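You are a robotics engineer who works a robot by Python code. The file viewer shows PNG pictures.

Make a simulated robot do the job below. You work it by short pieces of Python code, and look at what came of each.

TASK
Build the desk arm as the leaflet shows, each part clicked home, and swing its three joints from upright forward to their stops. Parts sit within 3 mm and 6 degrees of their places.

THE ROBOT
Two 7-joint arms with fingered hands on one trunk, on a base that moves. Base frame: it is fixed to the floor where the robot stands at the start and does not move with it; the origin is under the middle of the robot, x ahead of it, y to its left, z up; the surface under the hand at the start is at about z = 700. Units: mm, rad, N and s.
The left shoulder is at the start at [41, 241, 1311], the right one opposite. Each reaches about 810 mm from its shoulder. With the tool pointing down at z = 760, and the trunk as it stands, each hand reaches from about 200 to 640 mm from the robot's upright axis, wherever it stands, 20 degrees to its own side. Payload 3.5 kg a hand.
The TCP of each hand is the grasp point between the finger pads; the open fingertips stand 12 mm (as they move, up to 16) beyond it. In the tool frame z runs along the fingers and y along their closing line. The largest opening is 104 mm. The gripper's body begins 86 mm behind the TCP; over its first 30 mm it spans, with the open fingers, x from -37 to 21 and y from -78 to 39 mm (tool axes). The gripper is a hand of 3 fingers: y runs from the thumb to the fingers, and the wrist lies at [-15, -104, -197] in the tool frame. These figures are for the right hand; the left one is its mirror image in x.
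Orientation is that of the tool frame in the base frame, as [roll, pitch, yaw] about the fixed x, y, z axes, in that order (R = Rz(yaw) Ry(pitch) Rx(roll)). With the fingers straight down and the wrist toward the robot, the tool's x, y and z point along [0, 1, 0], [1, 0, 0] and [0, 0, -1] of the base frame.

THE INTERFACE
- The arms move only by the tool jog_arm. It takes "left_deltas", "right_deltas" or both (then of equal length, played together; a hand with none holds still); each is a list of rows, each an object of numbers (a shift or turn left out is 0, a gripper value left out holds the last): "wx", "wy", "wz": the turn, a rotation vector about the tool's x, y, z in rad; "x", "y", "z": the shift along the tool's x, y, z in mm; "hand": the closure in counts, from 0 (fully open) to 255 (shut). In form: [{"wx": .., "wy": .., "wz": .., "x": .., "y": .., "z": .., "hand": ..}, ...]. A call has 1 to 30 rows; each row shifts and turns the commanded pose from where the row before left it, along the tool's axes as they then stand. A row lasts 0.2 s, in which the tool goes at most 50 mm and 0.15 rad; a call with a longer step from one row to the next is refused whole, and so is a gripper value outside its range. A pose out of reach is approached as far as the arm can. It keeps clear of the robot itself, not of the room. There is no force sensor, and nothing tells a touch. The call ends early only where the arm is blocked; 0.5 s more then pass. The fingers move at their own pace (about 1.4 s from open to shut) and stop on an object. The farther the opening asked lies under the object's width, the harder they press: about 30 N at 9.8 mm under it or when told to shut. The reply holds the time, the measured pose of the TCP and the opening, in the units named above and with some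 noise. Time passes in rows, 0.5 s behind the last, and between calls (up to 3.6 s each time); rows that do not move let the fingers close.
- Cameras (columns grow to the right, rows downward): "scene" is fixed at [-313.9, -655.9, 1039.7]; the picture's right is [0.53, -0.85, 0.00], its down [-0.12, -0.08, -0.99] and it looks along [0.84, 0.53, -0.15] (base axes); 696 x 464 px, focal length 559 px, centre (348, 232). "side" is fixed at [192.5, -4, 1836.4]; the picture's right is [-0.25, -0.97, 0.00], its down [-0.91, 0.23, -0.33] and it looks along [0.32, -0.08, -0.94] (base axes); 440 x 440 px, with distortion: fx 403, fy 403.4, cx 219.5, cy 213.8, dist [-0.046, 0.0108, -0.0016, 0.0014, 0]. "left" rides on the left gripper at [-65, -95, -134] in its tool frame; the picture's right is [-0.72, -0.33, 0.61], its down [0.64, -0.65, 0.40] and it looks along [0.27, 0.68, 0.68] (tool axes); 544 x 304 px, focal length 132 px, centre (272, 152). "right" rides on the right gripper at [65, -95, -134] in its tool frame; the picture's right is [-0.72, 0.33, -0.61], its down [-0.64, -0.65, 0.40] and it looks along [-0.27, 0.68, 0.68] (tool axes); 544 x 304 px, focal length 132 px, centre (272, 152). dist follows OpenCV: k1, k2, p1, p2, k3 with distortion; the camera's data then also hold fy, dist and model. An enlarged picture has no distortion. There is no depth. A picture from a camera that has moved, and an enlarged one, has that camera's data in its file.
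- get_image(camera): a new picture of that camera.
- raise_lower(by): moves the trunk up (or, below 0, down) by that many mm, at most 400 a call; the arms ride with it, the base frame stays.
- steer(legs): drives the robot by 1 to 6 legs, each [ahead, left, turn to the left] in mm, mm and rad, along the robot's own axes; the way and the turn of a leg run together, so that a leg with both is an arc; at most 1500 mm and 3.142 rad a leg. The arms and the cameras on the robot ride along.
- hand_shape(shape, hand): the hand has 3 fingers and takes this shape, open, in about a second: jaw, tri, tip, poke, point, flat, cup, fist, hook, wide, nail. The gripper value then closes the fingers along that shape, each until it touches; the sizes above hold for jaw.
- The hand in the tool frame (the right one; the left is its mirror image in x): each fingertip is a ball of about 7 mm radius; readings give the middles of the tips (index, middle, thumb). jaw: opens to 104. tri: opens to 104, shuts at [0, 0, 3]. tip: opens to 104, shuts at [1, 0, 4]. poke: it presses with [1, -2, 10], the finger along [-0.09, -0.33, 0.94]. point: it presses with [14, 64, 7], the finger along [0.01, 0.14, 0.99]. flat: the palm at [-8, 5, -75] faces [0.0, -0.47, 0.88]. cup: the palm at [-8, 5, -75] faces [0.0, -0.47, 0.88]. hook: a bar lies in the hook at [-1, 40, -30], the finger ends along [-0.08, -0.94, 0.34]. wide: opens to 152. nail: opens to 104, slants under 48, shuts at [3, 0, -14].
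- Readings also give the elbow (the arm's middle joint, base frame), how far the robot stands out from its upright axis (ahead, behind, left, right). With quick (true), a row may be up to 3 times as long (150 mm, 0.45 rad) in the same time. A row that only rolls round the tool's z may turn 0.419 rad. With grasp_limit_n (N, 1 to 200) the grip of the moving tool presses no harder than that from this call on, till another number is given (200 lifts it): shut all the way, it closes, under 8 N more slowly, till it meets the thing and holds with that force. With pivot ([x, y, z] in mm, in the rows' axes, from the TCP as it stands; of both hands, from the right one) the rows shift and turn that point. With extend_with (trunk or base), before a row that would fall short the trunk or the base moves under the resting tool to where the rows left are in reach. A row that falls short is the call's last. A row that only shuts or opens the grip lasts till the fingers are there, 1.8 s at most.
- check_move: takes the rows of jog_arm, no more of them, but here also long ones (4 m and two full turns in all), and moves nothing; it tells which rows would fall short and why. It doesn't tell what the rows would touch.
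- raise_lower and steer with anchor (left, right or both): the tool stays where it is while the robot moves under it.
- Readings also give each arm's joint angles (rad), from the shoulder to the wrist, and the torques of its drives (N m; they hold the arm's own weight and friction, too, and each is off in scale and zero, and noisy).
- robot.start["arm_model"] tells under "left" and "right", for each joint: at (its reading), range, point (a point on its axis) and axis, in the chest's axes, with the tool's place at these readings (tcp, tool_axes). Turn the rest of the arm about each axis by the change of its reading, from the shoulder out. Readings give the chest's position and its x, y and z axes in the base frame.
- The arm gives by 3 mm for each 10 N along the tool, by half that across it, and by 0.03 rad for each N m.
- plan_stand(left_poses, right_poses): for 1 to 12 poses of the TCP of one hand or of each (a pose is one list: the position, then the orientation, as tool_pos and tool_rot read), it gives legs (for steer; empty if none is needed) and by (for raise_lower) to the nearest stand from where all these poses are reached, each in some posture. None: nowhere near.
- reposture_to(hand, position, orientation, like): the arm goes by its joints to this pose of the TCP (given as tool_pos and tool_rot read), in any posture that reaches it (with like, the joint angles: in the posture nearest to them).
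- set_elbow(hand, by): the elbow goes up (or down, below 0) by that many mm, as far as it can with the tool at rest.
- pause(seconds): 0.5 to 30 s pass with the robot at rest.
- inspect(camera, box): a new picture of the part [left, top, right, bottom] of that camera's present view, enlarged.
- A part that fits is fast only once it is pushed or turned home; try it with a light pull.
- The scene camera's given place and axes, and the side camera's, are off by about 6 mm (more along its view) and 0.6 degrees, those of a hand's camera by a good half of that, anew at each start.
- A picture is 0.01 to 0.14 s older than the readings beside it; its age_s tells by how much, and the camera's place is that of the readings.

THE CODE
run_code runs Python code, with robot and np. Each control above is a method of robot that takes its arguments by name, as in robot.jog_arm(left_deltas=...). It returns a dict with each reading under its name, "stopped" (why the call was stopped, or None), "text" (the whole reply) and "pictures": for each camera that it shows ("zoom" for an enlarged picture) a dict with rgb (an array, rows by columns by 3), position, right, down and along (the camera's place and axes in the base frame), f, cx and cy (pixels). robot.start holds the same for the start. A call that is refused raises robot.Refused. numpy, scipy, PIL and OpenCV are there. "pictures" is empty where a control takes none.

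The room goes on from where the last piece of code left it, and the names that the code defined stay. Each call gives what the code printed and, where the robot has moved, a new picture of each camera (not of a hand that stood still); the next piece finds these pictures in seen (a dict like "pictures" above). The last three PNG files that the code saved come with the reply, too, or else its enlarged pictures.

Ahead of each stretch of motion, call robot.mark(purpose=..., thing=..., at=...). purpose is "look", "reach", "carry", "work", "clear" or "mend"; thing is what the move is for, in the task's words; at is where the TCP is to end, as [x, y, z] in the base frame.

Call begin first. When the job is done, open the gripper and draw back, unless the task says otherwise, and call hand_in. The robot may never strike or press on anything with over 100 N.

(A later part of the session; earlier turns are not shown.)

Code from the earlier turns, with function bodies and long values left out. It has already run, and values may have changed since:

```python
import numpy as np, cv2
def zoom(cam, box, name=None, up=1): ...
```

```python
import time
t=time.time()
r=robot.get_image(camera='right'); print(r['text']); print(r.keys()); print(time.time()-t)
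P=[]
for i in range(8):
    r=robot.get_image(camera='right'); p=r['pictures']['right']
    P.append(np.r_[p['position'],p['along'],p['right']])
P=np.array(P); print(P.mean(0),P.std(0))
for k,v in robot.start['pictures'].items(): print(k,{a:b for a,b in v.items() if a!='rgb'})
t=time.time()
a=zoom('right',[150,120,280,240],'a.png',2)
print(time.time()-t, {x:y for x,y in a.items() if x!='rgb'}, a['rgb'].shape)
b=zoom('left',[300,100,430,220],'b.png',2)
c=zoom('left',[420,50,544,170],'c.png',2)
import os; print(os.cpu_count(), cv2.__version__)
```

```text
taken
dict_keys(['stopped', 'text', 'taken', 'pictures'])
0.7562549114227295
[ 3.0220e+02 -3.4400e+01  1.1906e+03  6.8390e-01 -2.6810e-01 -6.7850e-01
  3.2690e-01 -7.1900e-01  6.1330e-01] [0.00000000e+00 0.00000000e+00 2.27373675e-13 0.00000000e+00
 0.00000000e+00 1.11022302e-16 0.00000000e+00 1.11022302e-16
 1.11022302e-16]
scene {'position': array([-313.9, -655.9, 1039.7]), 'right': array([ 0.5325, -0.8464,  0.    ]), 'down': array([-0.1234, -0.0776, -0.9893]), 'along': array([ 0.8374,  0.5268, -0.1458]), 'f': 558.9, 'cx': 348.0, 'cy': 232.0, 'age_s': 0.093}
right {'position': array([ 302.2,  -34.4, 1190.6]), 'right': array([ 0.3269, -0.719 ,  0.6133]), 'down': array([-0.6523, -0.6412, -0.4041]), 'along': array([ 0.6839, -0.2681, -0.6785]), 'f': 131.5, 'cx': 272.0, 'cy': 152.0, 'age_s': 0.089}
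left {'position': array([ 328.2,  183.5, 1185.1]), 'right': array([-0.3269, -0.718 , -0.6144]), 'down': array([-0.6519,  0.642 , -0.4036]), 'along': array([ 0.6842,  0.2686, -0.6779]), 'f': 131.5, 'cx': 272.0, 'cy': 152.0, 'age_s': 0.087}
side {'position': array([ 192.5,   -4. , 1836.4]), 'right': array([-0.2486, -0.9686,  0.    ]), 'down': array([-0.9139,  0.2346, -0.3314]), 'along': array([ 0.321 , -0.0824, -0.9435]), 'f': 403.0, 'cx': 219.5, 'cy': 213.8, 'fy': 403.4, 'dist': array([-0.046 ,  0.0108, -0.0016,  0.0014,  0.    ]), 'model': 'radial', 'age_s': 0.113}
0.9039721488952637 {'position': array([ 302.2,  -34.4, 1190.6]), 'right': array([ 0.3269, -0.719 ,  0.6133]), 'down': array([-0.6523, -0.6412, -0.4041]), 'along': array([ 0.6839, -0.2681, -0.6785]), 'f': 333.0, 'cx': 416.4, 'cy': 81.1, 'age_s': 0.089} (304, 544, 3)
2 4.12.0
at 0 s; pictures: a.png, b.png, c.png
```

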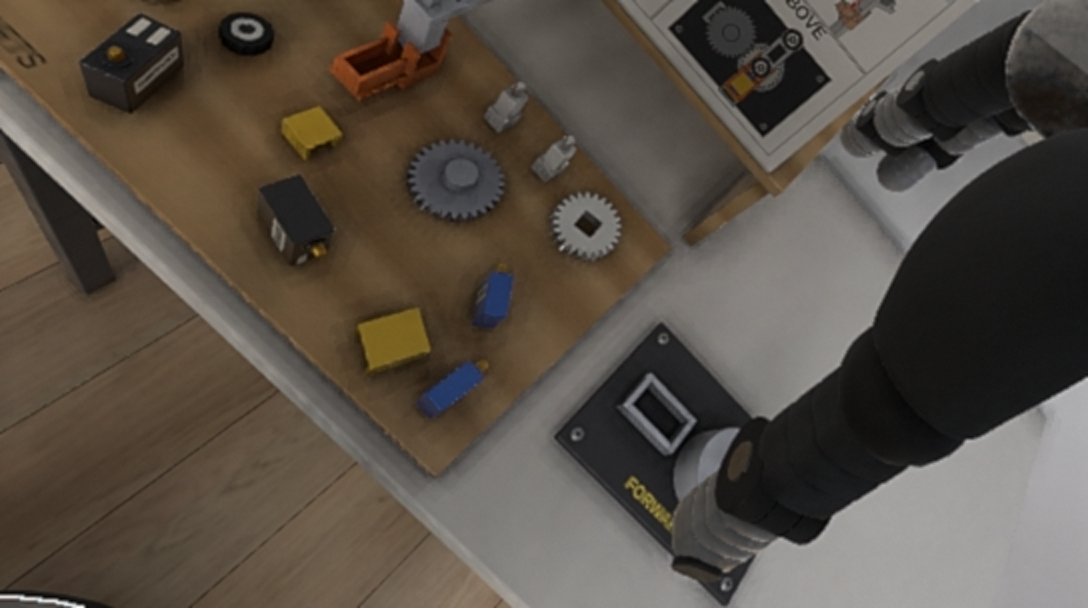

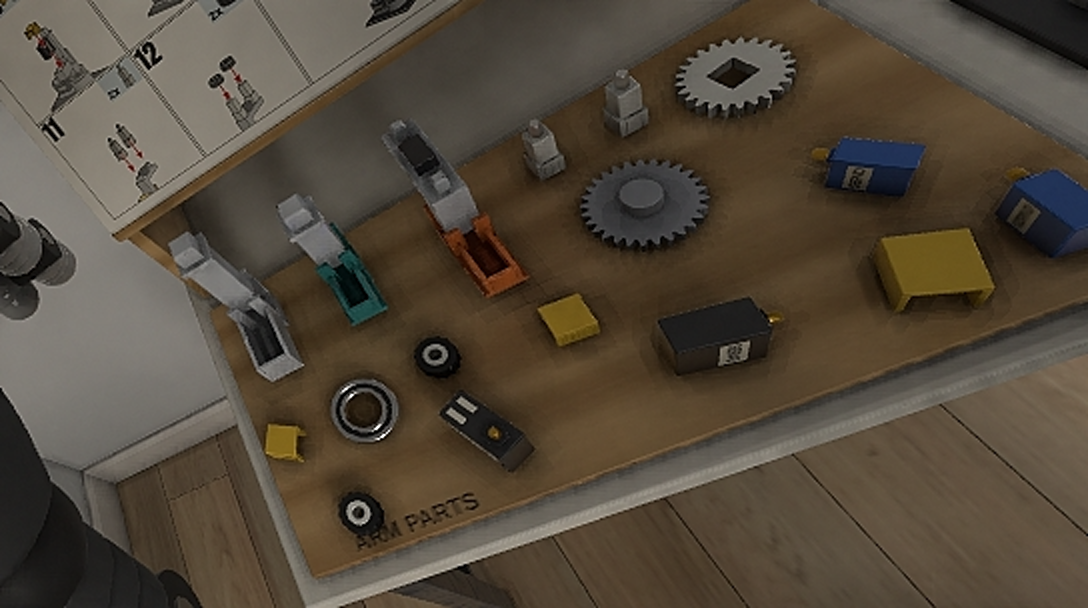

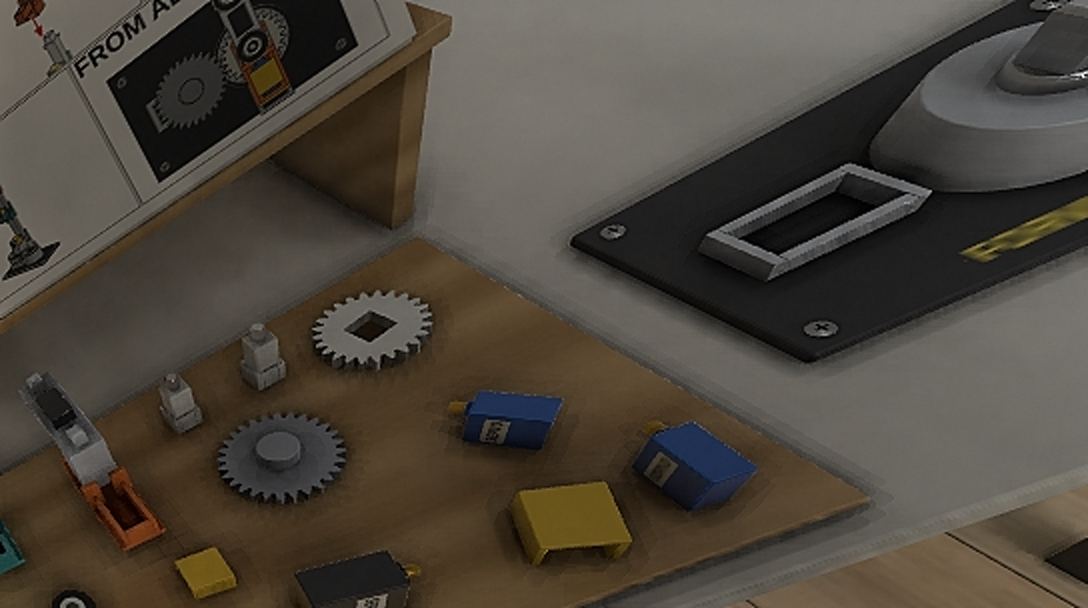

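```python
lib = r'''
import numpy as np, cv2, time, pickle
from PIL import Image
from scipy.spatial.transform import Rotation as Rot
from scipy.optimize import least_squares
np.set_printoptions(precision=2, suppress=True, linewidth=160)
SZ={'scene':(696,464,558.9,348.,232.),'side':(440,440,403.,219.5,213.8),'left':(544,304,131.5,272.,152.),'right':(544,304,131.5,272.,152.)}
CAL={k:np.zeros(6) for k in SZ}   # shift (camera axes, mm), turn (camera axes, rad)
def rv(v): return Rot.from_rotvec(np.asarray(v,float)).as_matrix()
def Rz(a): return rv([0,0,a])
def rpy(r): return Rot.from_euler('xyz',r).as_matrix()
def ortho(R):
    U,_,Vt=np.linalg.svd(R); return U@Vt
class View:
    def __init__(s,cam,img,pos,R,f,cx,cy):
        s.cam=cam; s.img=img; s.pos0=np.array(pos,float); s.R0=ortho(R); s.f=f; s.cx=cx; s.cy=cy; s.Q=np.eye(3); s.ex=np.zeros(6)
    def pose(s,cal=None):
        c=(CAL[s.cam]+s.ex) if cal is None else cal
        return s.pos0+s.R0@c[:3], s.R0@rv(c[3:])@s.Q
    def proj(s,P,cal=None):
        p,R=s.pose(cal); q=(np.asarray(P,float)-p)@R
        return np.stack([s.f*q[...,0]/q[...,2]+s.cx, s.f*q[...,1]/q[...,2]+s.cy],-1)
    def ray(s,uv,cal=None):
        p,R=s.pose(cal); uv=np.asarray(uv,float)
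        d=np.stack([(uv[...,0]-s.cx)/s.f,(uv[...,1]-s.cy)/s.f,np.ones(uv.shape[:-1])],-1)@R.T
        return p,d/np.linalg.norm(d,axis=-1,keepdims=True)
    def onz(s,uv,z):
        p,d=s.ray(uv); return p+d*((z-p[2])/d[...,2])[...,None]
    def onplane(s,uv,p0,n):
        p,d=s.ray(uv); return p+d*(((p0-p)@n)/(d@n))[...,None]
    def look(s,P,half,size=(800,800),up=(0,0,1)):
        # virtual camera aimed at P, half = half width in mm at P
        p,R=s.pose(); a=np.asarray(P,float)-p; D=np.linalg.norm(a); a/=D
        r=np.cross(a,np.asarray(up,float)); r/=np.linalg.norm(r); d=np.cross(a,r)
        Rn=np.stack([r,d,a],1); Q=R.T@Rn; f=size[0]/2/half*D
        cx,cy=(size[0]-1)/2,(size[1]-1)/2
        K=np.array([[s.f,0,s.cx],[0,s.f,s.cy],[0,0,1]]); Kn=np.array([[f,0,cx],[0,f,cy],[0,0,1]])
        H=K@Q@np.linalg.inv(Kn)
        img=cv2.warpPerspective(s.img,H,size,flags=cv2.INTER_CUBIC|cv2.WARP_INVERSE_MAP)
        v=View(s.cam,img,s.pos0,s.R0,f,cx,cy); v.Q=s.Q@Q; v.ex=s.ex
        return v
PIXOFF=0.5  # pixel index = given coordinate - PIXOFF
def mk(cam,z):
    return View(cam,z['rgb'],z['position'],np.stack([z['right'],z['down'],z['along']],1),z['f'],z['cx']-PIXOFF,z['cy']-PIXOFF)
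def tile(cam,box):
    return mk(cam,robot.inspect(camera=cam,box=[int(b) for b in box])['pictures']['zoom'])
def mosaic(cam,box,k=6):
    W,H,f,cx,cy=SZ[cam]; tw,th=int(W/k),int(H/k)
    box=[max(0,int(box[0])),max(0,int(box[1])),min(W,int(np.ceil(box[2]))),min(H,int(np.ceil(box[3])))]
    def starts(a,b,t,M):
        if b-a<=t: return [int(np.clip((a+b-t)//2,0,M-t))]
        n=int(np.ceil((b-a-t)/(t-4)))+1
        return [int(round(x)) for x in np.linspace(a,b-t,n)]
    T=[tile(cam,[x,y,x+tw,y+th]) for y in starts(box[1],box[3],th,H) for x in starts(box[0],box[2],tw,W)]
    if len(T)==1: return T[0]
    F=f*k
    x0=min((0-t.cx)/t.f for t in T); x1=max((W-1-t.cx)/t.f for t in T)
    y0=min((0-t.cy)/t.f for t in T); y1=max((H-1-t.cy)/t.f for t in T)
    w,h=int((x1-x0)*F)+1,int((y1-y0)*F)+1; CX,CY=-x0*F,-y0*F
    acc=np.zeros((h,w,3),np.float32); ws=np.zeros((h,w),np.float32)
    wx=np.minimum(np.arange(W),np.arange(W)[::-1]).clip(0.01,14); wy=np.minimum(np.arange(H),np.arange(H)[::-1]).clip(0.01,14)
    wt=(wy[:,None]*wx[None,:]).astype(np.float32)**2
    for t in T:
        s=F/t.f; M=np.array([[s,0,CX-s*t.cx],[0,s,CY-s*t.cy]])
        ww=cv2.warpAffine(wt,M,(w,h)); acc+=cv2.warpAffine(t.img.astype(np.float32),M,(w,h),flags=cv2.INTER_CUBIC,borderMode=cv2.BORDER_REPLICATE)*ww[...,None]; ws+=ww
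    img=(acc/np.maximum(ws,1e-9)[...,None]).clip(0,255).astype(np.uint8)
    return View(cam,img,T[0].pos0,T[0].R0,F,CX,CY)
def tri(obs):
    A=np.zeros((3,3)); b=np.zeros(3); L=[]
    for v,uv in obs:
        p,d=v.ray(uv); w=(v.f/ (500 if v.cam in('left','right') else 1000))**0; M=np.eye(3)-np.outer(d,d); A+=M; b+=M@p; L.append((p,M))
    X=np.linalg.solve(A,b)
    return X,np.array([np.linalg.norm(M@(X-p)) for p,M in L])
def bright(img,g=0.75):
    return (255*(img/255.)**g).clip(0,255).astype(np.uint8)
def save(name,*imgs,g=0.75):
    h=max(i.shape[0] for i in imgs)
    im=np.hstack([np.pad(i,((0,h-i.shape[0]),(0,0),(0,0))) for i in imgs])
    Image.fromarray(bright(im,g) if g else im).save(name)
'''
open('lib1.py','w').write(lib); exec(lib)
t=time.time()
M0={}
M0['scene']=mosaic('scene',[145,100,665,400])
M0['side']=mosaic('side',[30,40,420,310])
M0['right']=mosaic('right',[55,0,340,250])
M0['left']=mosaic('left',[215,0,544,230])
print(time.time()-t,{k:v.img.shape for k,v in M0.items()})
pickle.dump({k:(v.img,v.pos0,v.R0,v.f,v.cx,v.cy) for k,v in M0.items()},open('M0.pkl','wb'))
for k,v in M0.items(): print(k,v.f,v.cx,v.cy)
save('a.png',cv2.resize(M0['side'].img,None,fx=0.5,fy=0.5,interpolation=cv2.INTER_AREA))
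save('b.png',cv2.resize(M0['scene'].img,None,fx=0.4,fy=0.4,interpolation=cv2.INTER_AREA))
```

```text
91.3228805065155 {'scene': (1801, 3119, 3), 'side': (1649, 2378, 3), 'right': (1501, 1710, 3), 'left': (1381, 1974, 3)}
scene 3353.3999999999996 1217.4273914599237 792.4527373568701
side 2418.0 1157.7585044176021 1059.6101412779035
right 789.0 1301.8599295242889 911.8282154543166
left 789.0 341.5756355398943 911.8282154543166
at 0 s; pictures: a.png, b.png
```

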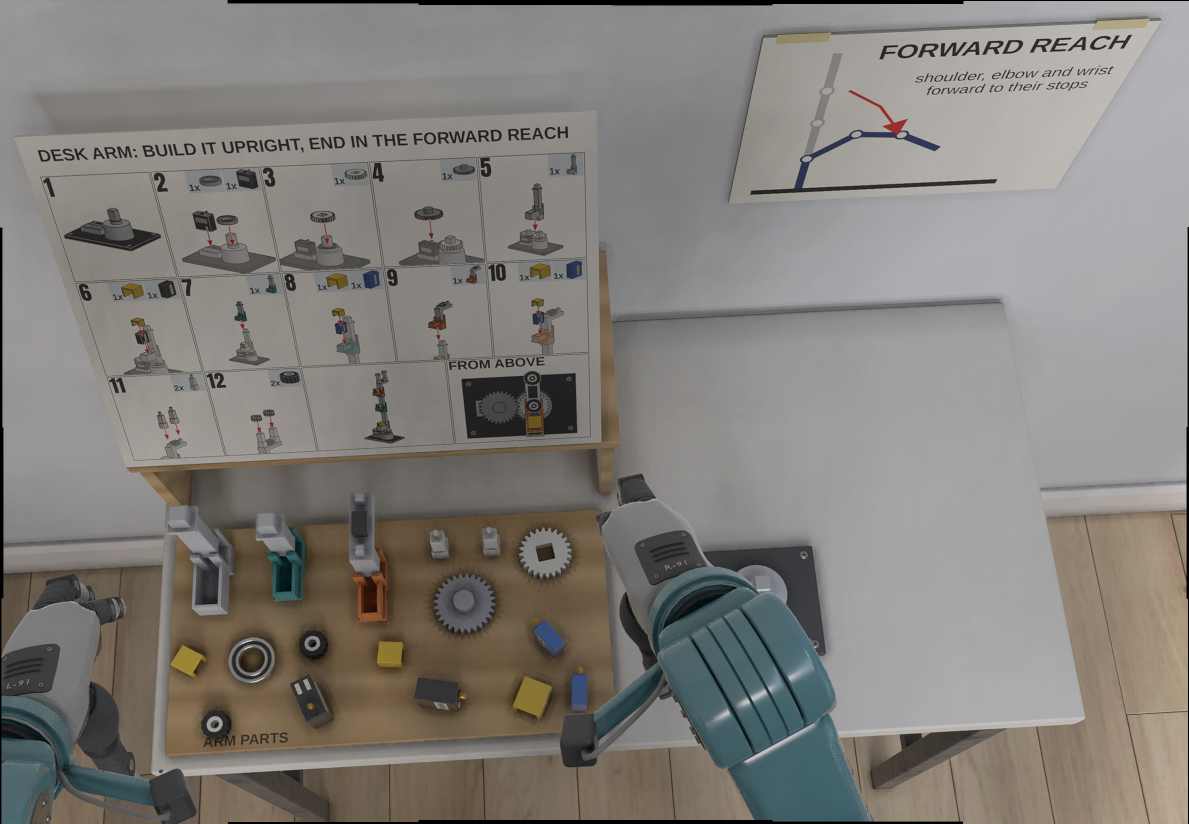

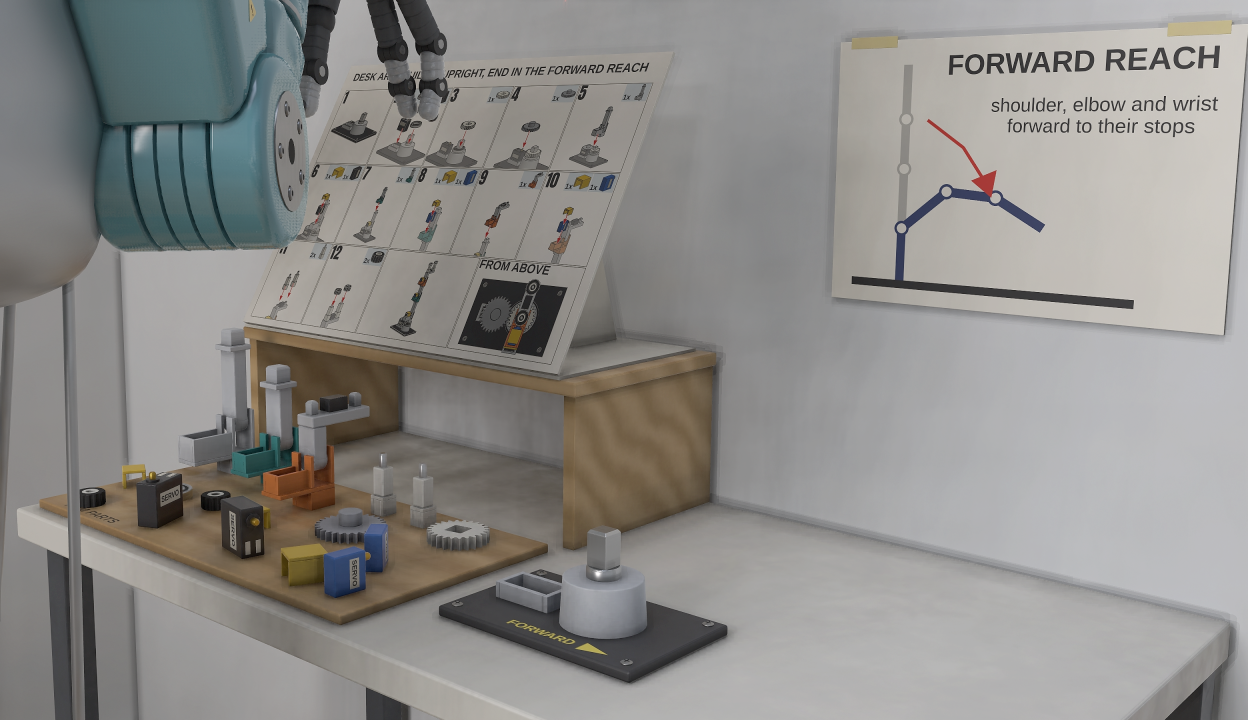

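```python
S,C,RH,LH=M0['side'],M0['scene'],M0['right'],M0['left']
def t2(a,b): 
    X,e=tri([(S,np.array(a)*2+.5),(C,np.array(b)/0.4+.75)]); print(X,e); return X
l_tr=t2((597,112),(673,52)); l_br=t2((601,442),(560,374)); l_bl=t2((131,467),(244,323))
p_tl=t2((764,37),(841,42)); p_bl=t2((729,203),(832,297)); p_br=t2((1057,187),(1224,335))
b_fl=t2((166,755),(41,499)); b_br=t2((604,509),(547,543)); pl_br=t2((812,547),(727,626)); pl_fr=t2((826,652),(630,674))
t_br=t2((1001,302),(1228,619))
def frame(o,a,b):
    ex=(a-o)/np.linalg.norm(a-o); n=np.cross(ex,b-o); n/=np.linalg.norm(n); return o,ex,np.cross(n,ex),n
def rect(v,fr,x0,x1,y0,y1,res):
    o,ex,ey,n=fr
    xs=np.arange(x0,x1,res); ys=np.arange(y1,y0,-res)
    P=o+xs[None,:,None]*ex+ys[:,None,None]*ey
    uv=v.proj(P).astype(np.float32)
    return cv2.remap(v.img,uv[...,0],uv[...,1],cv2.INTER_CUBIC)
FL=frame(l_bl,l_br,l_tr); print(FL)
ims=[rect(v,FL,-10,390,-10,290,0.6) for v in (S,C,RH,LH)]
save('a.png',np.vstack([np.hstack(ims[:2]),np.hstack(ims[2:])]))
yaw=np.arctan2(-FL[1][0],-FL[1][1]); print(np.degrees(yaw))
FB=(np.array([b_fl[0],b_fl[1],708.]),np.array([FL[1][0],FL[1][1],0])/np.hypot(*FL[1][:2]),np.array([-FL[1][1],FL[1][0],0])/np.hypot(*FL[1][:2]),np.array([0,0,1.]))
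ims=[rect(v,FB,-20,620,-20,250,0.9) for v in (S,C,RH,LH)]
save('b.png',np.vstack([np.hstack(ims[:2]),np.hstack(ims[2:])]))
```

```text
[ 760.18 -165.82 1095.24] [2.8 2.8]
[ 612.73 -136.42  834.98] [5.56 5.56]
[695.42 278.15 833.05] [5.75 5.75]
[ 789.71 -303.04 1101.13] [2.07 2.07]
[ 789.77 -302.35  889.63] [3.3 3.3]
[ 729.14 -598.34  891.24] [2.04 2.04]
[465.19 321.74 697.86] [7.78 7.78]
[ 596.71 -136.47  699.08] [3.75 3.75]
[ 506.89 -327.3   697.92] [4.37 4.37]
[ 401.66 -306.63  697.58] [3.78 3.78]
[ 722.51 -613.28  690.85] [4.38 4.38]
(array([695.42, 278.15, 833.05]), array([-0.2 , -0.98,  0.  ]), array([ 0.49, -0.09,  0.87]), array([-0.85,  0.17,  0.5 ]))
11.280414693178269
at 0 s; pictures: a.png, b.png
```

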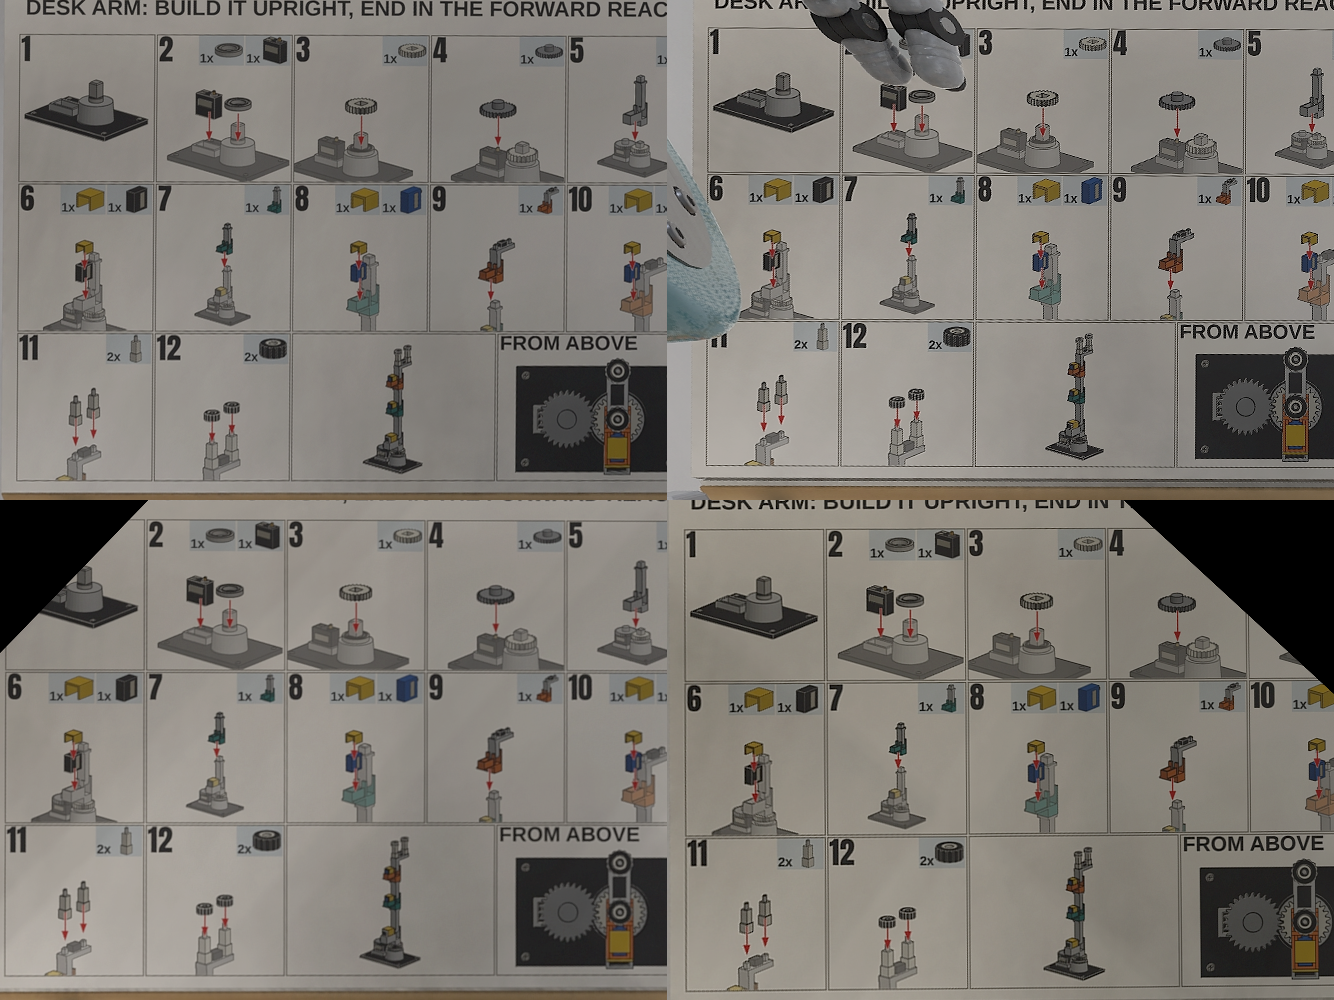

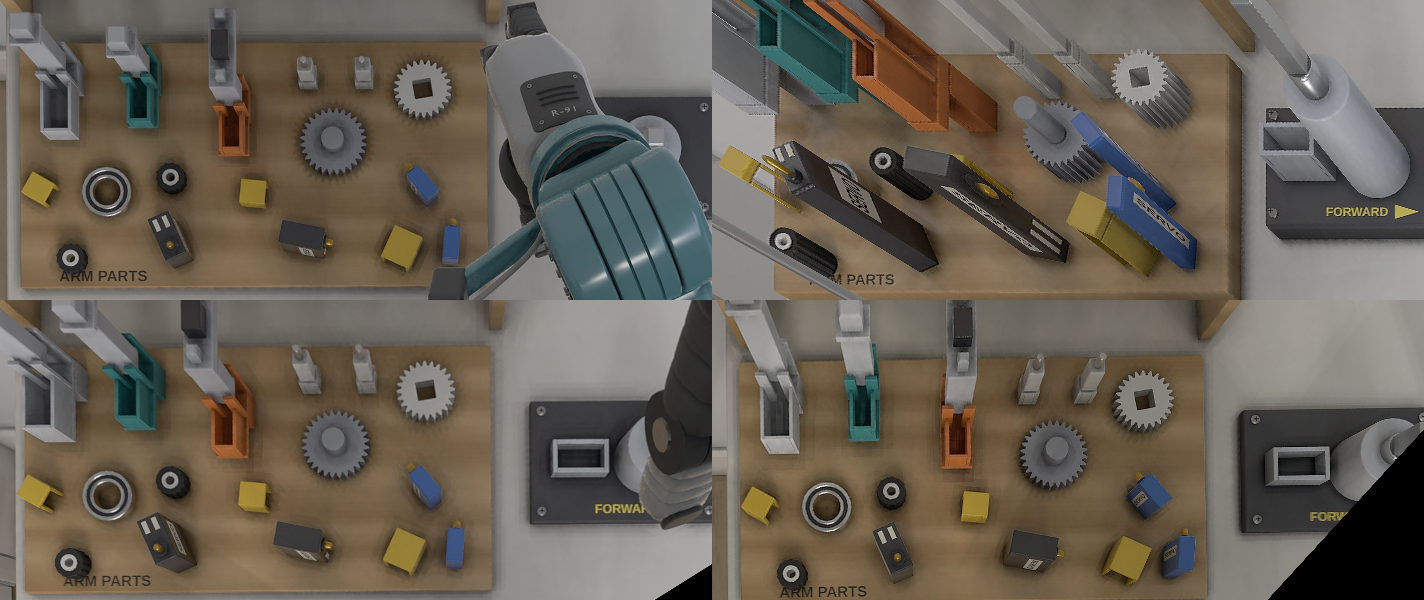

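```python
lib = r'''
def gray(a): return cv2.cvtColor(a,cv2.COLOR_RGB2GRAY).astype(np.float32)
def patch(v,X,ex,ey,half,res):
    n=int(round(half/res)); g=np.arange(-n,n+1)*res
    P=X+g[None,:,None]*ex+g[:,None,None]*ey
    p,R=v.pose()
    if ((X-p)@R[:,2])<30: return None
    uv=v.proj(P).astype(np.float32); h,w=v.img.shape[:2]
    if uv[...,0].min()<2 or uv[...,1].min()<2 or uv[...,0].max()>w-3 or uv[...,1].max()>h-3: return None
    if not hasattr(v,'g'): v.g=gray(v.img)
    sc=min(np.linalg.norm(uv[n,n+1]-uv[n,n]),np.linalg.norm(uv[n+1,n]-uv[n,n]))
    src=v.g
    if sc>1.5:
        if not hasattr(v,'g2'): v.g2=cv2.GaussianBlur(v.g,(0,0),1.2)
        src=v.g2
    return cv2.remap(src,uv[...,0],uv[...,1],cv2.INTER_CUBIC)
def match(T,v,X,ex,ey,half,search,res,blur=1.2):
    I=patch(v,X,ex,ey,half+search,res)
    if I is None or T is None: return None
    f=lambda a: cv2.GaussianBlur(a,(0,0),blur)
    c=cv2.matchTemplate(f(I),f(T),cv2.TM_CCOEFF_NORMED)
    j,i=np.unravel_index(c.argmax(),c.shape)
    if i in(0,c.shape[1]-1) or j in (0,c.shape[0]-1): return None
    g=np.array([c[j,i+1]-c[j,i-1],c[j+1,i]-c[j-1,i]])/2
    xy=(c[j+1,i+1]+c[j-1,i-1]-c[j+1,i-1]-c[j-1,i+1])/4
    Hs=np.array([[c[j,i+1]+c[j,i-1]-2*c[j,i],xy],[xy,c[j+1,i]+c[j-1,i]-2*c[j,i]]])
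    if np.linalg.det(Hs)<=1e-9: return None
    d=-np.linalg.solve(Hs,g)
    if abs(d).max()>1.5: return None
    o=(np.array([i,j])+d-(np.array(c.shape[::-1])-1)/2)*res
    return v.proj(X+o[0]*ex+o[1]*ey), c[j,i], o
'''
open('lib2.py','w').write(lib); exec(lib)
def plane_axes(n):
    n=n/np.linalg.norm(n)
    if abs(n[2])>0.99: ex=FB[1]-n*(FB[1]@n)
    else: ex=np.cross([0,0,1.],n)
    ex/=np.linalg.norm(ex); return ex,np.cross(n,ex)
PL={}  # plane: [point, normal]
PL['leaf']=[FL[0]+200*FL[1]+140*FL[2],FL[3].copy()]
FP=frame(p_bl,p_br,p_tl); PL['post']=[FP[0]+150*FP[1]+100*FP[2],FP[3].copy()]
PL['board']=[np.array([500,100,700.]),np.array([0,0,1.])]
PL['plate']=[np.array([450,-250,700.]),np.array([0,0,1.])]
PL['floor']=[np.array([500,0,0.]),np.array([0,0,1.])]
LM=[]
def addfeat(pl,v,fr,box,res,nmax,dist,half):
    im=gray(rect(v,fr,*box,res)); pts=cv2.goodFeaturesToTrack(cv2.GaussianBlur(im,(0,0),1.5),nmax,0.03,dist/res,blockSize=15)
    for x,y in pts[:,0]:
        X=fr[0]+(box[0]+x*res)*fr[1]+(box[3]-y*res)*fr[2]
        LM.append(dict(pl=pl,ref=v,uv=v.proj(X),half=half,res=res))
addfeat('leaf',S,FL,(8,412,8,295),0.4,110,20,11)
addfeat('post',C,FP,(12,290,10,195),0.5,30,20,13)
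def fb(px,py): return FB[0]+(-20+0.9*px)*FB[1]+(250-0.9*py)*FB[2]
for px in (98,115,135): LM.append(dict(pl='board',ref=S,uv=S.proj(fb(px,276)),half=7,res=0.3))
for px in (1336,1352,1375,1403): LM.append(dict(pl='plate',ref=C,uv=C.proj(fb(px-712,211)),half=8,res=0.3))
def lmX(l,cal=None,pl=None):
    p0,n=pl if pl is not None else PL[l['pl']]
    p,d=l['ref'].ray(l['uv'],cal); return p+d*((p0-p)@n)/(d@n)
def collect(views,search,thr=0.8,pls=None):
    O=[]
    for i,l in enumerate(LM):
        if pls and l['pl'] not in pls: continue
        X=lmX(l); ex,ey=plane_axes(PL[l['pl']][1]); T=patch(l['ref'],X,ex,ey,l['half'],l['res'])
        for v in views:
            if v is l['ref']: continue
            m=match(T,v,X,ex,ey,l['half'],search,l['res'])
            if m and m[1]>thr: O.append((i,v,m[0],m[1],m[2]))
    return O
O=collect([S,C,RH,LH],22,0.88)
from collections import Counter
print(Counter((LM[o[0]]['pl'],o[1].cam) for o in O))
for key in set((LM[o[0]]['pl'],o[1].cam) for o in O):
    d=np.array([o[4] for o in O if (LM[o[0]]['pl'],o[1].cam)==key]); print(key,np.median(d,0),d.std(0))
save('a.png',np.zeros((8,8,3),np.uint8))
```

```text
Counter({('leaf', 'right'): 93, ('leaf', 'scene'): 92, ('leaf', 'left'): 77, ('post', 'side'): 25, ('board', 'scene'): 3, ('board', 'right'): 3, ('board', 'left'): 3, ('plate', 'right'): 2})
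('leaf', 'scene') [8.2  5.89] [2.15 1.38]
('plate', 'right') [-0.5  -9.99] [0.15 0.04]
('board', 'scene') [10.51  9.14] [0.23 0.06]
('leaf', 'left') [ 5.12 -0.08] [3.81 2.42]
('board', 'left') [  7.86 -14.  ] [0.04 0.14]
('leaf', 'right') [-2.15  6.68] [2.58 1.82]
('post', 'side') [-2.83 -3.91] [0.74 0.85]
('board', 'right') [ 0.45 -4.33] [0.14 0.02]
at 0 s; pictures: a.png
```

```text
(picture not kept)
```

```python
SIG={'scene':(6,6,9,.0105,.0105,.0105),'side':(6,6,9,.0105,.0105,.0105),'left':(3.3,3.3,4.5,.0055,.0055,.0055),'right':(3.3,3.3,4.5,.0055,.0055,.0055)}
PXS={'scene':0.6,'side':0.5,'left':0.4,'right':0.4}
def BA(O,extra=None,hviews=(),verbose=True,hsig=(0.4,0.4,0.4,.001,.001,.001)):
    cams=list(CAL); keys=[k for k in PL if any(LM[o[0]]['pl']==k for o in O)]
    hviews=list(hviews)
    groups={}
    for o in O:
        l=LM[o[0]]; groups.setdefault((l['pl'],id(l['ref']),id(o[1])),[l['pl'],l['ref'],o[1],[],[]])
        g=groups[(l['pl'],id(l['ref']),id(o[1]))]; g[3].append(l['uv']); g[4].append(o[2])
    G=[(g[0],g[1],g[2],np.array(g[3]),np.array(g[4])) for g in groups.values()]
    x0=np.r_[np.concatenate([CAL[c] for c in cams]),np.zeros(3*len(keys)),np.concatenate([v.ex for v in hviews]+[[]])]
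    def unpack(x):
        cal={c:x[6*i:6*i+6] for i,c in enumerate(cams)}; pl={}
        for i,k in enumerate(keys):
            a=x[24+3*i:27+3*i]; p0,n=PL[k]; ex,ey=plane_axes(n)
            if k=='leaf': n2=n+a[1]*ex+a[2]*ey
            elif k=='post': n2=n+a[1]*ex; n2[2]=0
            else: n2=n.copy()
            n2=n2/np.linalg.norm(n2); pl[k]=[p0+(a[0]*n if k!='floor' else 0),n2]
        ex_={id(v):x[24+3*len(keys)+6*i:][:6] for i,v in enumerate(hviews)}
        return cal,pl,ex_
    def res(x,det=False):
        cal,pl,ex_=unpack(x); R=[]; D=[]
        cv=lambda v: cal[v.cam]+ex_.get(id(v),v.ex)
        for k,ref,v,uv0,uv in G:
            p,d=ref.ray(uv0,cv(ref)); p0,n=pl[k]; X=p+d*(((p0-p)@n)/(d@n))[:,None]
            e=(v.proj(X,cv(v))-uv); D.append((k,ref.cam,v.cam,len(e),e.mean(0),e.std(0)))
            w=min(1,np.sqrt(25/len(e)))/PXS[v.cam]*(SZ[v.cam][2]*6/v.f)
            R.append(e.ravel()*w)
        if det: return D
        for c in cams: R.append(cal[c]/np.array(SIG[c]))
        for v in hviews: R.append(ex_[id(v)]/np.array(hsig))
        R.append(x[24:24+3*len(keys)]*1e-3)
        if extra: R.append(extra(cv,pl))
        return np.concatenate(R)
    sc=np.r_[np.tile([1,1,1,.002,.002,.002],4),np.tile([1,.01,.01],len(keys)),np.tile([1,1,1,.002,.002,.002],len(hviews))]
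    s=least_squares(res,x0,x_scale=sc,loss='soft_l1',f_scale=2.0)
    if verbose:
        for d in res(s.x,True): print(d)
    cal,pl,ex_=unpack(s.x)
    for c in cams: CAL[c]=cal[c].copy()
    PL.update(pl)
    for v in hviews: v.ex=ex_[id(v)].copy()
    cov=np.linalg.inv(s.jac.T@s.jac+1e-9*np.eye(len(x0))); sd=np.sqrt(np.diag(cov))
    for i,c in enumerate(cams): print(c,CAL[c][:3],np.degrees(CAL[c][3:]),'+-',sd[6*i:6*i+3],np.degrees(sd[6*i+3:6*i+6]))
    print({k:PL[k][0][2].round(2) for k in keys if k not in('leaf','post')})
BA(O)
O=collect([S,C,RH,LH],5,0.88)
BA(O)
FB=(np.array([b_fl[0],b_fl[1],PL['board'][0][2]]),*plane_axes(PL['leaf'][1])[:1],np.cross([0,0,1],plane_axes(PL['leaf'][1])[0]),np.array([0,0,1.]))
print(FB, np.degrees(np.arctan2(FB[2][1],FB[2][0])), np.degrees(np.arctan2(-PL['post'][1][1],-PL['post'][1][0])),np.degrees(np.arcsin(PL['leaf'][1][2])))
ims=[rect(v,FB,-20,620,-20,250,0.9) for v in (S,C,RH,LH)]
save('b.png',np.vstack([np.hstack(ims[:2]),np.hstack(ims[2:])]))
FF=(np.array([0,0,0.]),np.array([0,-1.,0]),np.array([1.,0,0]),np.array([0,0,1.]))
ims=[rect(v,FF,-1200,1200,-200,1200,3.6) for v in (S,C,RH,LH)]
save('a.png',np.vstack([np.hstack(ims[:2]),np.hstack(ims[2:])]))
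```

```text
('leaf', 'side', 'scene', 92, array([0.01, 0.  ]), array([0.15, 0.15]))
('leaf', 'side', 'left', 77, array([-0., -0.]), array([0.23, 0.22]))
('leaf', 'side', 'right', 93, array([ 0., -0.]), array([0.12, 0.14]))
('post', 'scene', 'side', 25, array([ 0., -0.]), array([0.11, 0.08]))
('board', 'side', 'scene', 3, array([-0.07, -0.01]), array([0.07, 0.02]))
('board', 'side', 'right', 3, array([-0.  ,  0.03]), array([0.05, 0.07]))
('board', 'side', 'left', 3, array([-0.01, -0.03]), array([0.03, 0.03]))
('plate', 'scene', 'right', 2, array([-0.04,  0.  ]), array([0.  , 0.01]))
scene [-1.75 -4.82 -6.45] [ 0.12 -0.62 -0.05] +- [3.8  3.87 6.78] [0.12 0.19 0.12]
side [-2.66  3.56  0.07] [-0.02  0.27 -0.35] +- [2.82 2.57 5.15] [0.05 0.17 0.18]
left [-0.55 -2.88  3.06] [ 0.41 -0.41  0.12] +- [2.41 2.44 3.02] [0.13 0.16 0.16]
right [-1.21  1.72  0.14] [ 0.18  0.02 -0.08] +- [2.26 2.25 2.79] [0.15 0.13 0.17]
{'board': np.float64(708.44), 'plate': np.float64(708.38)}
('leaf', 'side', 'scene', 92, array([0., 0.]), array([0.07, 0.11]))
('leaf', 'side', 'left', 84, array([-0., -0.]), array([0.11, 0.12]))
('leaf', 'side', 'right', 94, array([ 0., -0.]), array([0.08, 0.09]))
('post', 'scene', 'side', 26, array([-0.,  0.]), array([0.1 , 0.06]))
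('board', 'side', 'scene', 3, array([-0.07,  0.  ]), array([0.06, 0.02]))
('board', 'side', 'right', 3, array([-0.  ,  0.01]), array([0.04, 0.07]))
('board', 'side', 'left', 3, array([-0.  , -0.02]), array([0.01, 0.02]))
('plate', 'scene', 'right', 2, array([-0.01,  0.  ]), array([0.02, 0.01]))
scene [-1.73 -4.92 -6.46] [ 0.12 -0.63 -0.04] +- [3.8  3.87 6.78] [0.12 0.19 0.12]
side [-2.66  3.47  0.05] [-0.02  0.27 -0.35] +- [2.81 2.56 5.15] [0.05 0.17 0.18]
left [-0.52 -2.82  3.06] [ 0.42 -0.41  0.12] +- [2.41 2.43 3.02] [0.13 0.16 0.16]
right [-1.2   1.71  0.15] [ 0.18  0.02 -0.07] +- [2.26 2.25 2.79] [0.15 0.13 0.17]
{'board': np.float64(708.51), 'plate': np.float64(708.39)}
(array([465.19, 321.74, 708.51]), array([-0.19, -0.98,  0.  ]), array([ 0.98, -0.19,  0.  ]), array([0., 0., 1.])) -10.768597152329013 -10.730695883067508 30.0194864725535
at 0 s; pictures: b.png, a.png
```

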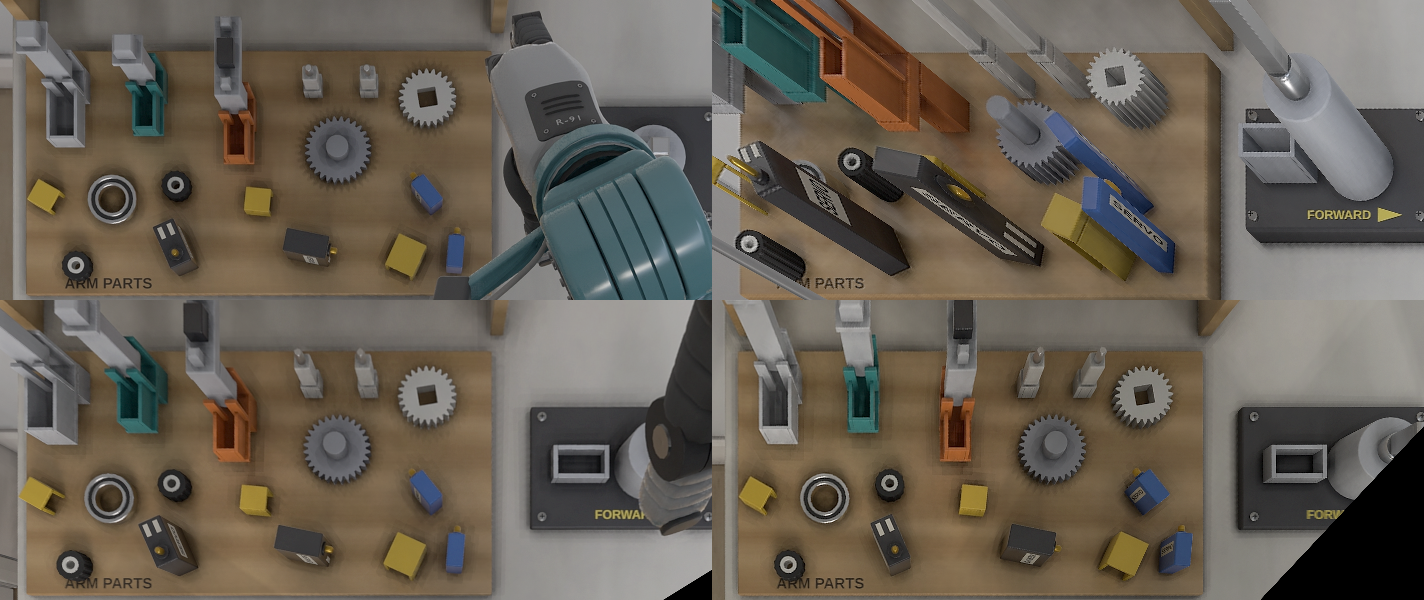

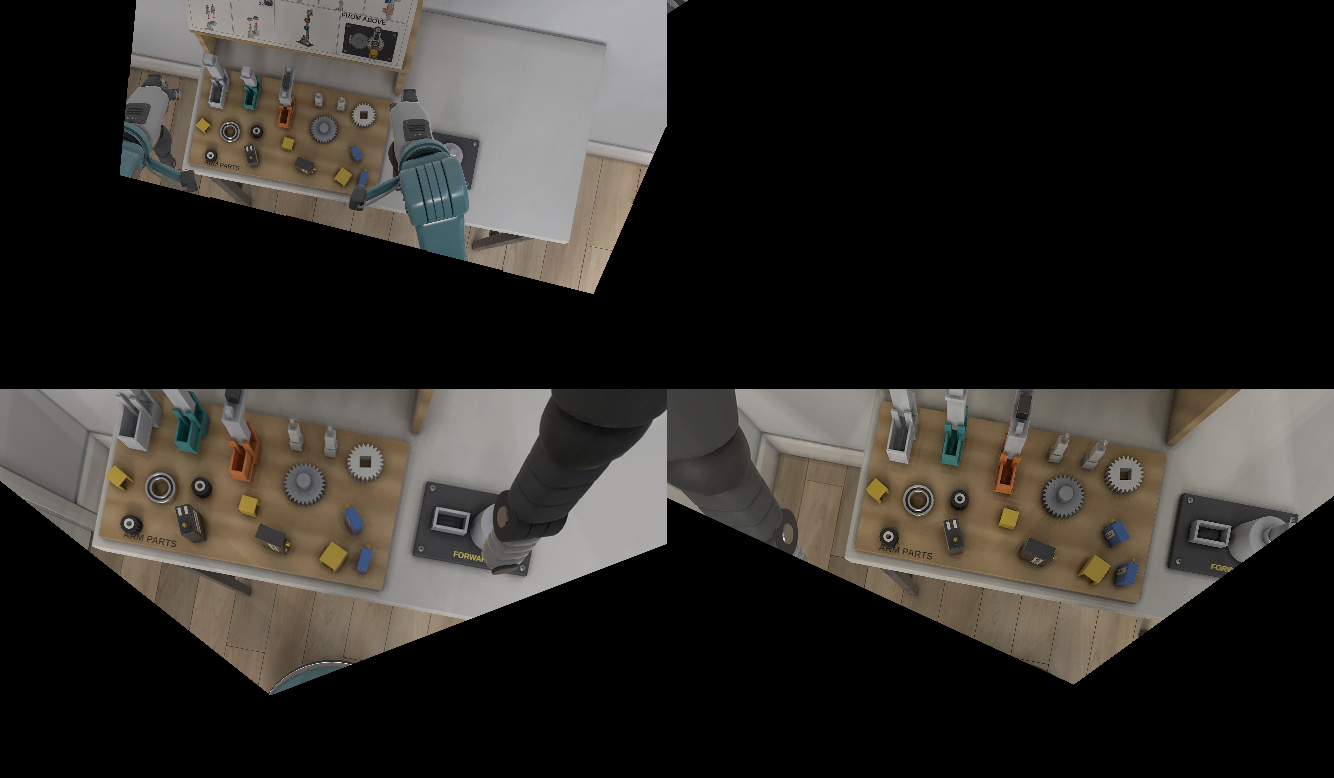

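```python
lib = r'''
def T4(p=(0,0,0),R=None):
    T=np.eye(4); T[:3,3]=p
    if R is not None: T[:3,:3]=R
    return T
def ap(T,P): return np.asarray(P,float)@T[:3,:3].T+T[:3,3]
inv=np.linalg.inv
def box(x0,x1,y0,y1,z0,z1,ins=0,e=True): return ('box',np.array([x0,x1,y0,y1,z0,z1,ins],float),e)
def cbox(w,d,z0,z1,cx=0,cy=0,ins=0,e=True): return box(cx-w/2,cx+w/2,cy-d/2,cy+d/2,z0,z1,ins,e)
def cyl(r,z0,z1,cx=0,cy=0,r1=None,e=True): return ('cyl',np.array([cx,cy,r,r if r1 is None else r1,z0,z1],float),e)
def ring(r,z,cx=0,cy=0): return ('ring',np.array([cx,cy,r,z],float),True)
def seg(a,b): return ('seg',np.r_[a,b].astype(float),True)
def loop(w,d,z,cx=0,cy=0):
    c=[(cx-w/2,cy-d/2,z),(cx+w/2,cy-d/2,z),(cx+w/2,cy+d/2,z),(cx-w/2,cy+d/2,z)]
    return [seg(c[i],c[(i+1)%4]) for i in range(4)]
def ball(c,r,e=True): return ('ball',np.r_[c,r].astype(float),e)
def _bv(a):
    x0,x1,y0,y1,z0,z1,i=a
    return np.array([[x0,y0,z0],[x1,y0,z0],[x1,y1,z0],[x0,y1,z0],[x0+i,y0+i,z1],[x1-i,y0+i,z1],[x1-i,y1-i,z1],[x0+i,y1-i,z1]])
_BE=[(0,1),(1,2),(2,3),(3,0),(4,5),(5,6),(6,7),(7,4),(0,4),(1,5),(2,6),(3,7)]
def curves(prims,c):
    out=[]
    for k,a,e in prims:
        if not e: continue
        if k=='box':
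            V=_bv(a); out+=[('l',V[i],V[j]) for i,j in _BE]
        elif k=='seg': out.append(('l',a[:3],a[3:]))
        elif k=='ring': out.append(('c',np.array([a[0],a[1],a[3]]),a[2],np.eye(3)))
        elif k=='ball':
            d=c-a[:3]; D=np.linalg.norm(d); d/=D; x=np.cross(d,[0.3,0.2,0.93]); x/=np.linalg.norm(x)
            out.append(('c',a[:3]+d*a[3]**2/D,a[3]*np.sqrt(1-(a[3]/D)**2),np.array([x,np.cross(d,x),d])))
        elif k=='cyl':
            cx,cy,r0,r1,z0,z1=a
            out+=[('c',np.array([cx,cy,z0]),r0,np.eye(3)),('c',np.array([cx,cy,z1]),r1,np.eye(3))]
            th=np.arctan2(c[1]-cy,c[0]-cx); D=np.hypot(c[1]-cy,c[0]-cx); rc=r0+(r1-r0)*(c[2]-z0)/(z1-z0)
            al=np.arccos(np.clip(rc/D,-1,1))
            for t in(th+al,th-al): out.append(('l',np.array([cx+r0*np.cos(t),cy+r0*np.sin(t),z0]),np.array([cx+r1*np.cos(t),cy+r1*np.sin(t),z1])))
    return out
def sample(prims,c,step=1.0,cnt=None,margin=0.8):
    cs=curves(prims,c); P=[];Tn=[]; I=[]
    if cnt is None: cnt=[max(2,int((np.linalg.norm(u[2]-u[1]) if u[0]=='l' else 6.283*u[2])/step)) for u in cs]
    for i,(u,n) in enumerate(zip(cs,cnt)):
        if u[0]=='l':
            d=u[2]-u[1]; L=np.linalg.norm(d)+1e-9; m=min(margin/L,0.3); t=np.linspace(m,1-m,n)[:,None]
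            P.append(u[1]+t*d); Tn.append(np.tile(d/L,(n,1)))
        else:
            t=np.arange(n)*2*np.pi/n; A=u[3]; cs_,sn=np.cos(t)[:,None],np.sin(t)[:,None]
            P.append(u[1]+u[2]*(cs_*A[0]+sn*A[1])); Tn.append(-sn*A[0]+cs_*A[1])
        I.append(np.full(n,i))
    return np.vstack(P),np.vstack(Tn),cnt,np.concatenate(I)
def planes(k,a):
    if k=='box':
        x0,x1,y0,y1,z0,z1,i=a; s=i/(z1-z0)
        N=np.array([[1,0,s],[-1,0,s],[0,1,s],[0,-1,s],[0,0,1],[0,0,-1.]]); d=np.array([x1+s*z0,-x0+s*z0,y1+s*z0,-y0+s*z0,z1,-z0])
    elif k=='cyl':
        cx,cy,r0,r1,z0,z1=a; t=np.arange(32)*np.pi/16; s=(r0-r1)/(z1-z0)
        N=np.vstack([np.c_[np.cos(t),np.sin(t),np.full(32,s)],[[0,0,1],[0,0,-1]]]); d=np.r_[r0*0.99+s*z0+cx*np.cos(t)+cy*np.sin(t),z1,-z0]
    else: return None
    n=np.linalg.norm(N,axis=1); return N/n[:,None],d/n
def visible(P,c,prims,eps=0.06):
    vis=np.ones(len(P),bool); D=c-P
    for k,a,e in prims:
        if k=='ball':
            L=np.linalg.norm(D,axis=1); u=D/L[:,None]; w=a[:3]-P; t=np.clip((w*u).sum(1),0,L)
            vis&=np.linalg.norm(w-t[:,None]*u,axis=1)>a[3]-0.1; continue
        pl=planes(k,a)
        if pl is None: continue
        N,d=pl; num=(d-eps)-P@N.T; den=D@N.T; den[abs(den)<1e-9]=1e-9; t=num/den
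        lo=np.where(den<0,t,0).max(1).clip(0); hi=np.where(den>0,t,1).min(1).clip(None,1)
        vis&=~(lo<hi)
    return vis
def vispts(v,prims,T,step,occ=(),margin=0.8):
    cw=v.pose()[0]; c=ap(inv(T),cw); P,Tn,cnt,I=sample(prims,c,step,margin=margin); ok=visible(P,c,prims); W=ap(T,P)
    for pr,To in occ:
        Ti=inv(To); ok&=visible(ap(Ti,W),ap(Ti,cw),pr)
    return W,Tn@T[:3,:3].T,cnt,ok,I
def overlay(v,items,occ=(),col=None,img=None,step=0.6):
    img=bright(v.img,0.7) if img is None else img
    cols=col or [(255,40,40),(0,255,0),(0,200,255),(255,0,255),(255,255,0)]
    for i,(prims,T) in enumerate(items):
        W,_,_,ok,_=vispts(v,prims,T,step,list(occ)+[it for j,it in enumerate(items) if j!=i],margin=0)
        uv=np.round(v.proj(W[ok])).astype(int); m=(uv[:,0]>=0)&(uv[:,1]>=0)&(uv[:,0]<img.shape[1]-1)&(uv[:,1]<img.shape[0]-1); uv=uv[m]
        for dx,dy in((0,0),(1,0),(0,1),(1,1))[:(4 if img.shape[0]>450 else 2)]: img[uv[:,1]+dy,uv[:,0]+dx]=cols[i%len(cols)]
    return img
def poseT(p,parent):
    return parent@T4([p['x'],p['y'],p['z']],rv(np.radians([p.get('rx',0),p.get('ry',0),0]))@Rz(np.radians(p.get('a',0))))
def edgesearch(v,W,Tn,rng,gmin,sig):
    uv=v.proj(W); t=v.proj(W+Tn*0.1)-uv; tl=np.linalg.norm(t,axis=1); t/=tl[:,None]+1e-12; n=np.c_[-t[:,1],t[:,0]]
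    p,R=v.pose(); pxmm=np.median(v.f/((W-p)@R[:,2])); r=max(2.0,rng*pxmm); s=np.arange(-r-1,r+1.01,0.5)
    if not hasattr(v,'fb'): v.fb=cv2.GaussianBlur(np.sqrt(v.img.astype(np.float32)/255)*255,(0,0),0.8)
    prof=0
    for k in(-1.5,0,1.5):
        q=(uv[:,None]+n[:,None]*s[None,:,None]+t[:,None]*k).astype(np.float32)
        prof=prof+cv2.remap(v.fb,q[...,0],q[...,1],cv2.INTER_LINEAR)/3
    g=np.linalg.norm(prof[:,2:]-prof[:,:-2],axis=2)/1.732; s=s[1:-1]
    pk=(g[:,1:-1]>=g[:,:-2])&(g[:,1:-1]>=g[:,2:]); sc=np.where(pk,np.minimum(g[:,1:-1],25)*np.exp(-0.5*(s[1:-1]/(r*sig))**2),0)
    j=sc.argmax(1)+1; i=np.arange(len(j)); a,b,c=g[i,j-1],g[i,j],g[i,j+1]
    off=s[j]+0.5*np.clip(0.5*(a-c)/np.minimum(a+c-2*b,-1e-6),-1,1)
    h,w=v.img.shape[:2]
    ok=(sc.max(1)>0)&(b>gmin)&(tl>0.1*pxmm*0.2)&(uv[:,0]>r+3)&(uv[:,1]>r+3)&(uv[:,0]<w-r-4)&(uv[:,1]<h-r-4)
    return uv+n*off[:,None],n,np.minimum(b,8)/8,ok,pxmm
def fit(model,p,free,views,parent,rngs=(2,1.2,0.7,0.5),occ=(),step=1.0,gmin=1.5,prior=None,verbose=True,sig=0.7,mask=None):
    p=dict(p); free=free.split(); p00=dict(p)
    par=parent if isinstance(parent,list) else [parent]*len(views)
    for k in free: p.setdefault(k,0.); p00.setdefault(k,0.)
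    for rng in rngs:
        D=[]
        for v,pa in zip(views,par):
            W,Tn,cnt,ok,I=vispts(v,model(p),poseT(p,pa),step,occ(v) if callable(occ) else occ); idx=np.where(ok)[0]
            if mask is not None: idx=idx[mask(v,W[idx])]
            if len(idx)<3: continue
            q,n,w,g,pxmm=edgesearch(v,W[idx],Tn[idx],rng,gmin,sig)
            D.append((v,pa,cnt,idx[g],q[g],n[g],w[g],pxmm))
        def res(x,det=False):
            pp=dict(p); pp.update(zip(free,x)); pr=model(pp); R=[]
            for v,pa,cnt,idx,q,n,w,pxmm in D:
                T=poseT(pp,pa); P=sample(pr,ap(inv(T),v.pose()[0]),cnt=cnt)[0][idx]
                e=((v.proj(ap(T,P))-q)*n).sum(1)/pxmm
                R.append(e if det else e*w)
            if det: return R
            R.append(np.array([(pp[k]-p00[k])/(prior or {}).get(k,8.)*0.3 for k in free]))
            return np.concatenate(R)
        s=least_squares(res,[p[k] for k in free],loss='cauchy',f_scale=max(0.2,rng*0.3),max_nfev=12)
        p.update(zip(free,map(float,s.x)))
    if verbose:
        print({k:round(p[k],2) for k in free},[(d[0].cam,len(e),round(float(np.median(abs(e))),2)) for d,e in zip(D,res(s.x,True)) if len(e)])
    return p
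def showfit(name,views,items,P,half,size=(460,460),occ=(),raw=False,up=None):
    ims=[];r=[]
    for v in views:
        w=v.look(P,half,size,up=(TW[:3,1] if v.cam=='side' else (0,0,1)) if up is None else up)
        ims.append(overlay(w,items,occ,step=max(0.4,half*2/size[0]*5))); r.append(bright(w.img,0.7))
    im=np.hstack(ims)
    if raw: im=np.vstack([np.hstack(r),im])
    if name: Image.fromarray(im).save(name)
    return im
'''
open('lib3.py','w').write(lib); exec(lib)
YAW=np.radians(-10.75-90)
TW=T4([0,0,0],Rz(YAW))
X=C.onz(np.array([603,570])/0.4,750); print(X)
X,e=tri([(S,np.array([763,580])*2),(C,np.array([603,531])/0.4)]); print(X,e)
TW=T4([X[0],X[1],708.45],Rz(YAW))   # table frame: x = FORWARD, y = away from robot, z=0 on the board's top
def m_base(p):
    g=p
    px=g['px']
    L=[box(g['x0'],g['x1'],-g['hw'],g['hw'],-8,0),cyl(g['r0'],0,g['h'],r1=g['r1']),cyl(g['rb'],g['h'],g['hb']),cbox(g['s'],g['s'],g['hb'],g['ht']-g['c']),cbox(g['s'],g['s'],g['ht']-g['c'],g['ht'],ins=g['c'])]
    a,b,t,hp=g['pl']/2,g['pw']/2,g['t'],g['hp']
    L+=[box(px-a-t,px-a,-b-t,b+t,0,hp),box(px+a,px+a+t,-b-t,b+t,0,hp),box(px-a,px+a,-b-t,-b,0,hp),box(px-a,px+a,b,b+t,0,hp)]
    return L
pb=dict(x=0,y=0,z=0,a=0,x0=-108,x1=48,hw=55,r0=31,r1=29,h=36,rb=12.5,hb=44,s=17,ht=70,c=2,px=-62,pl=43,pw=22,t=4,hp=12)
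showfit('a.png',[C,RH],[(m_base(pb),poseT(pb,TW))],ap(TW,[-30,0,20]),105,(760,600));
```

```text
[ 445.42 -256.12  750.  ]
[ 460.55 -249.42  772.27] [1.5 1.5]
at 0 s; pictures: a.png
```

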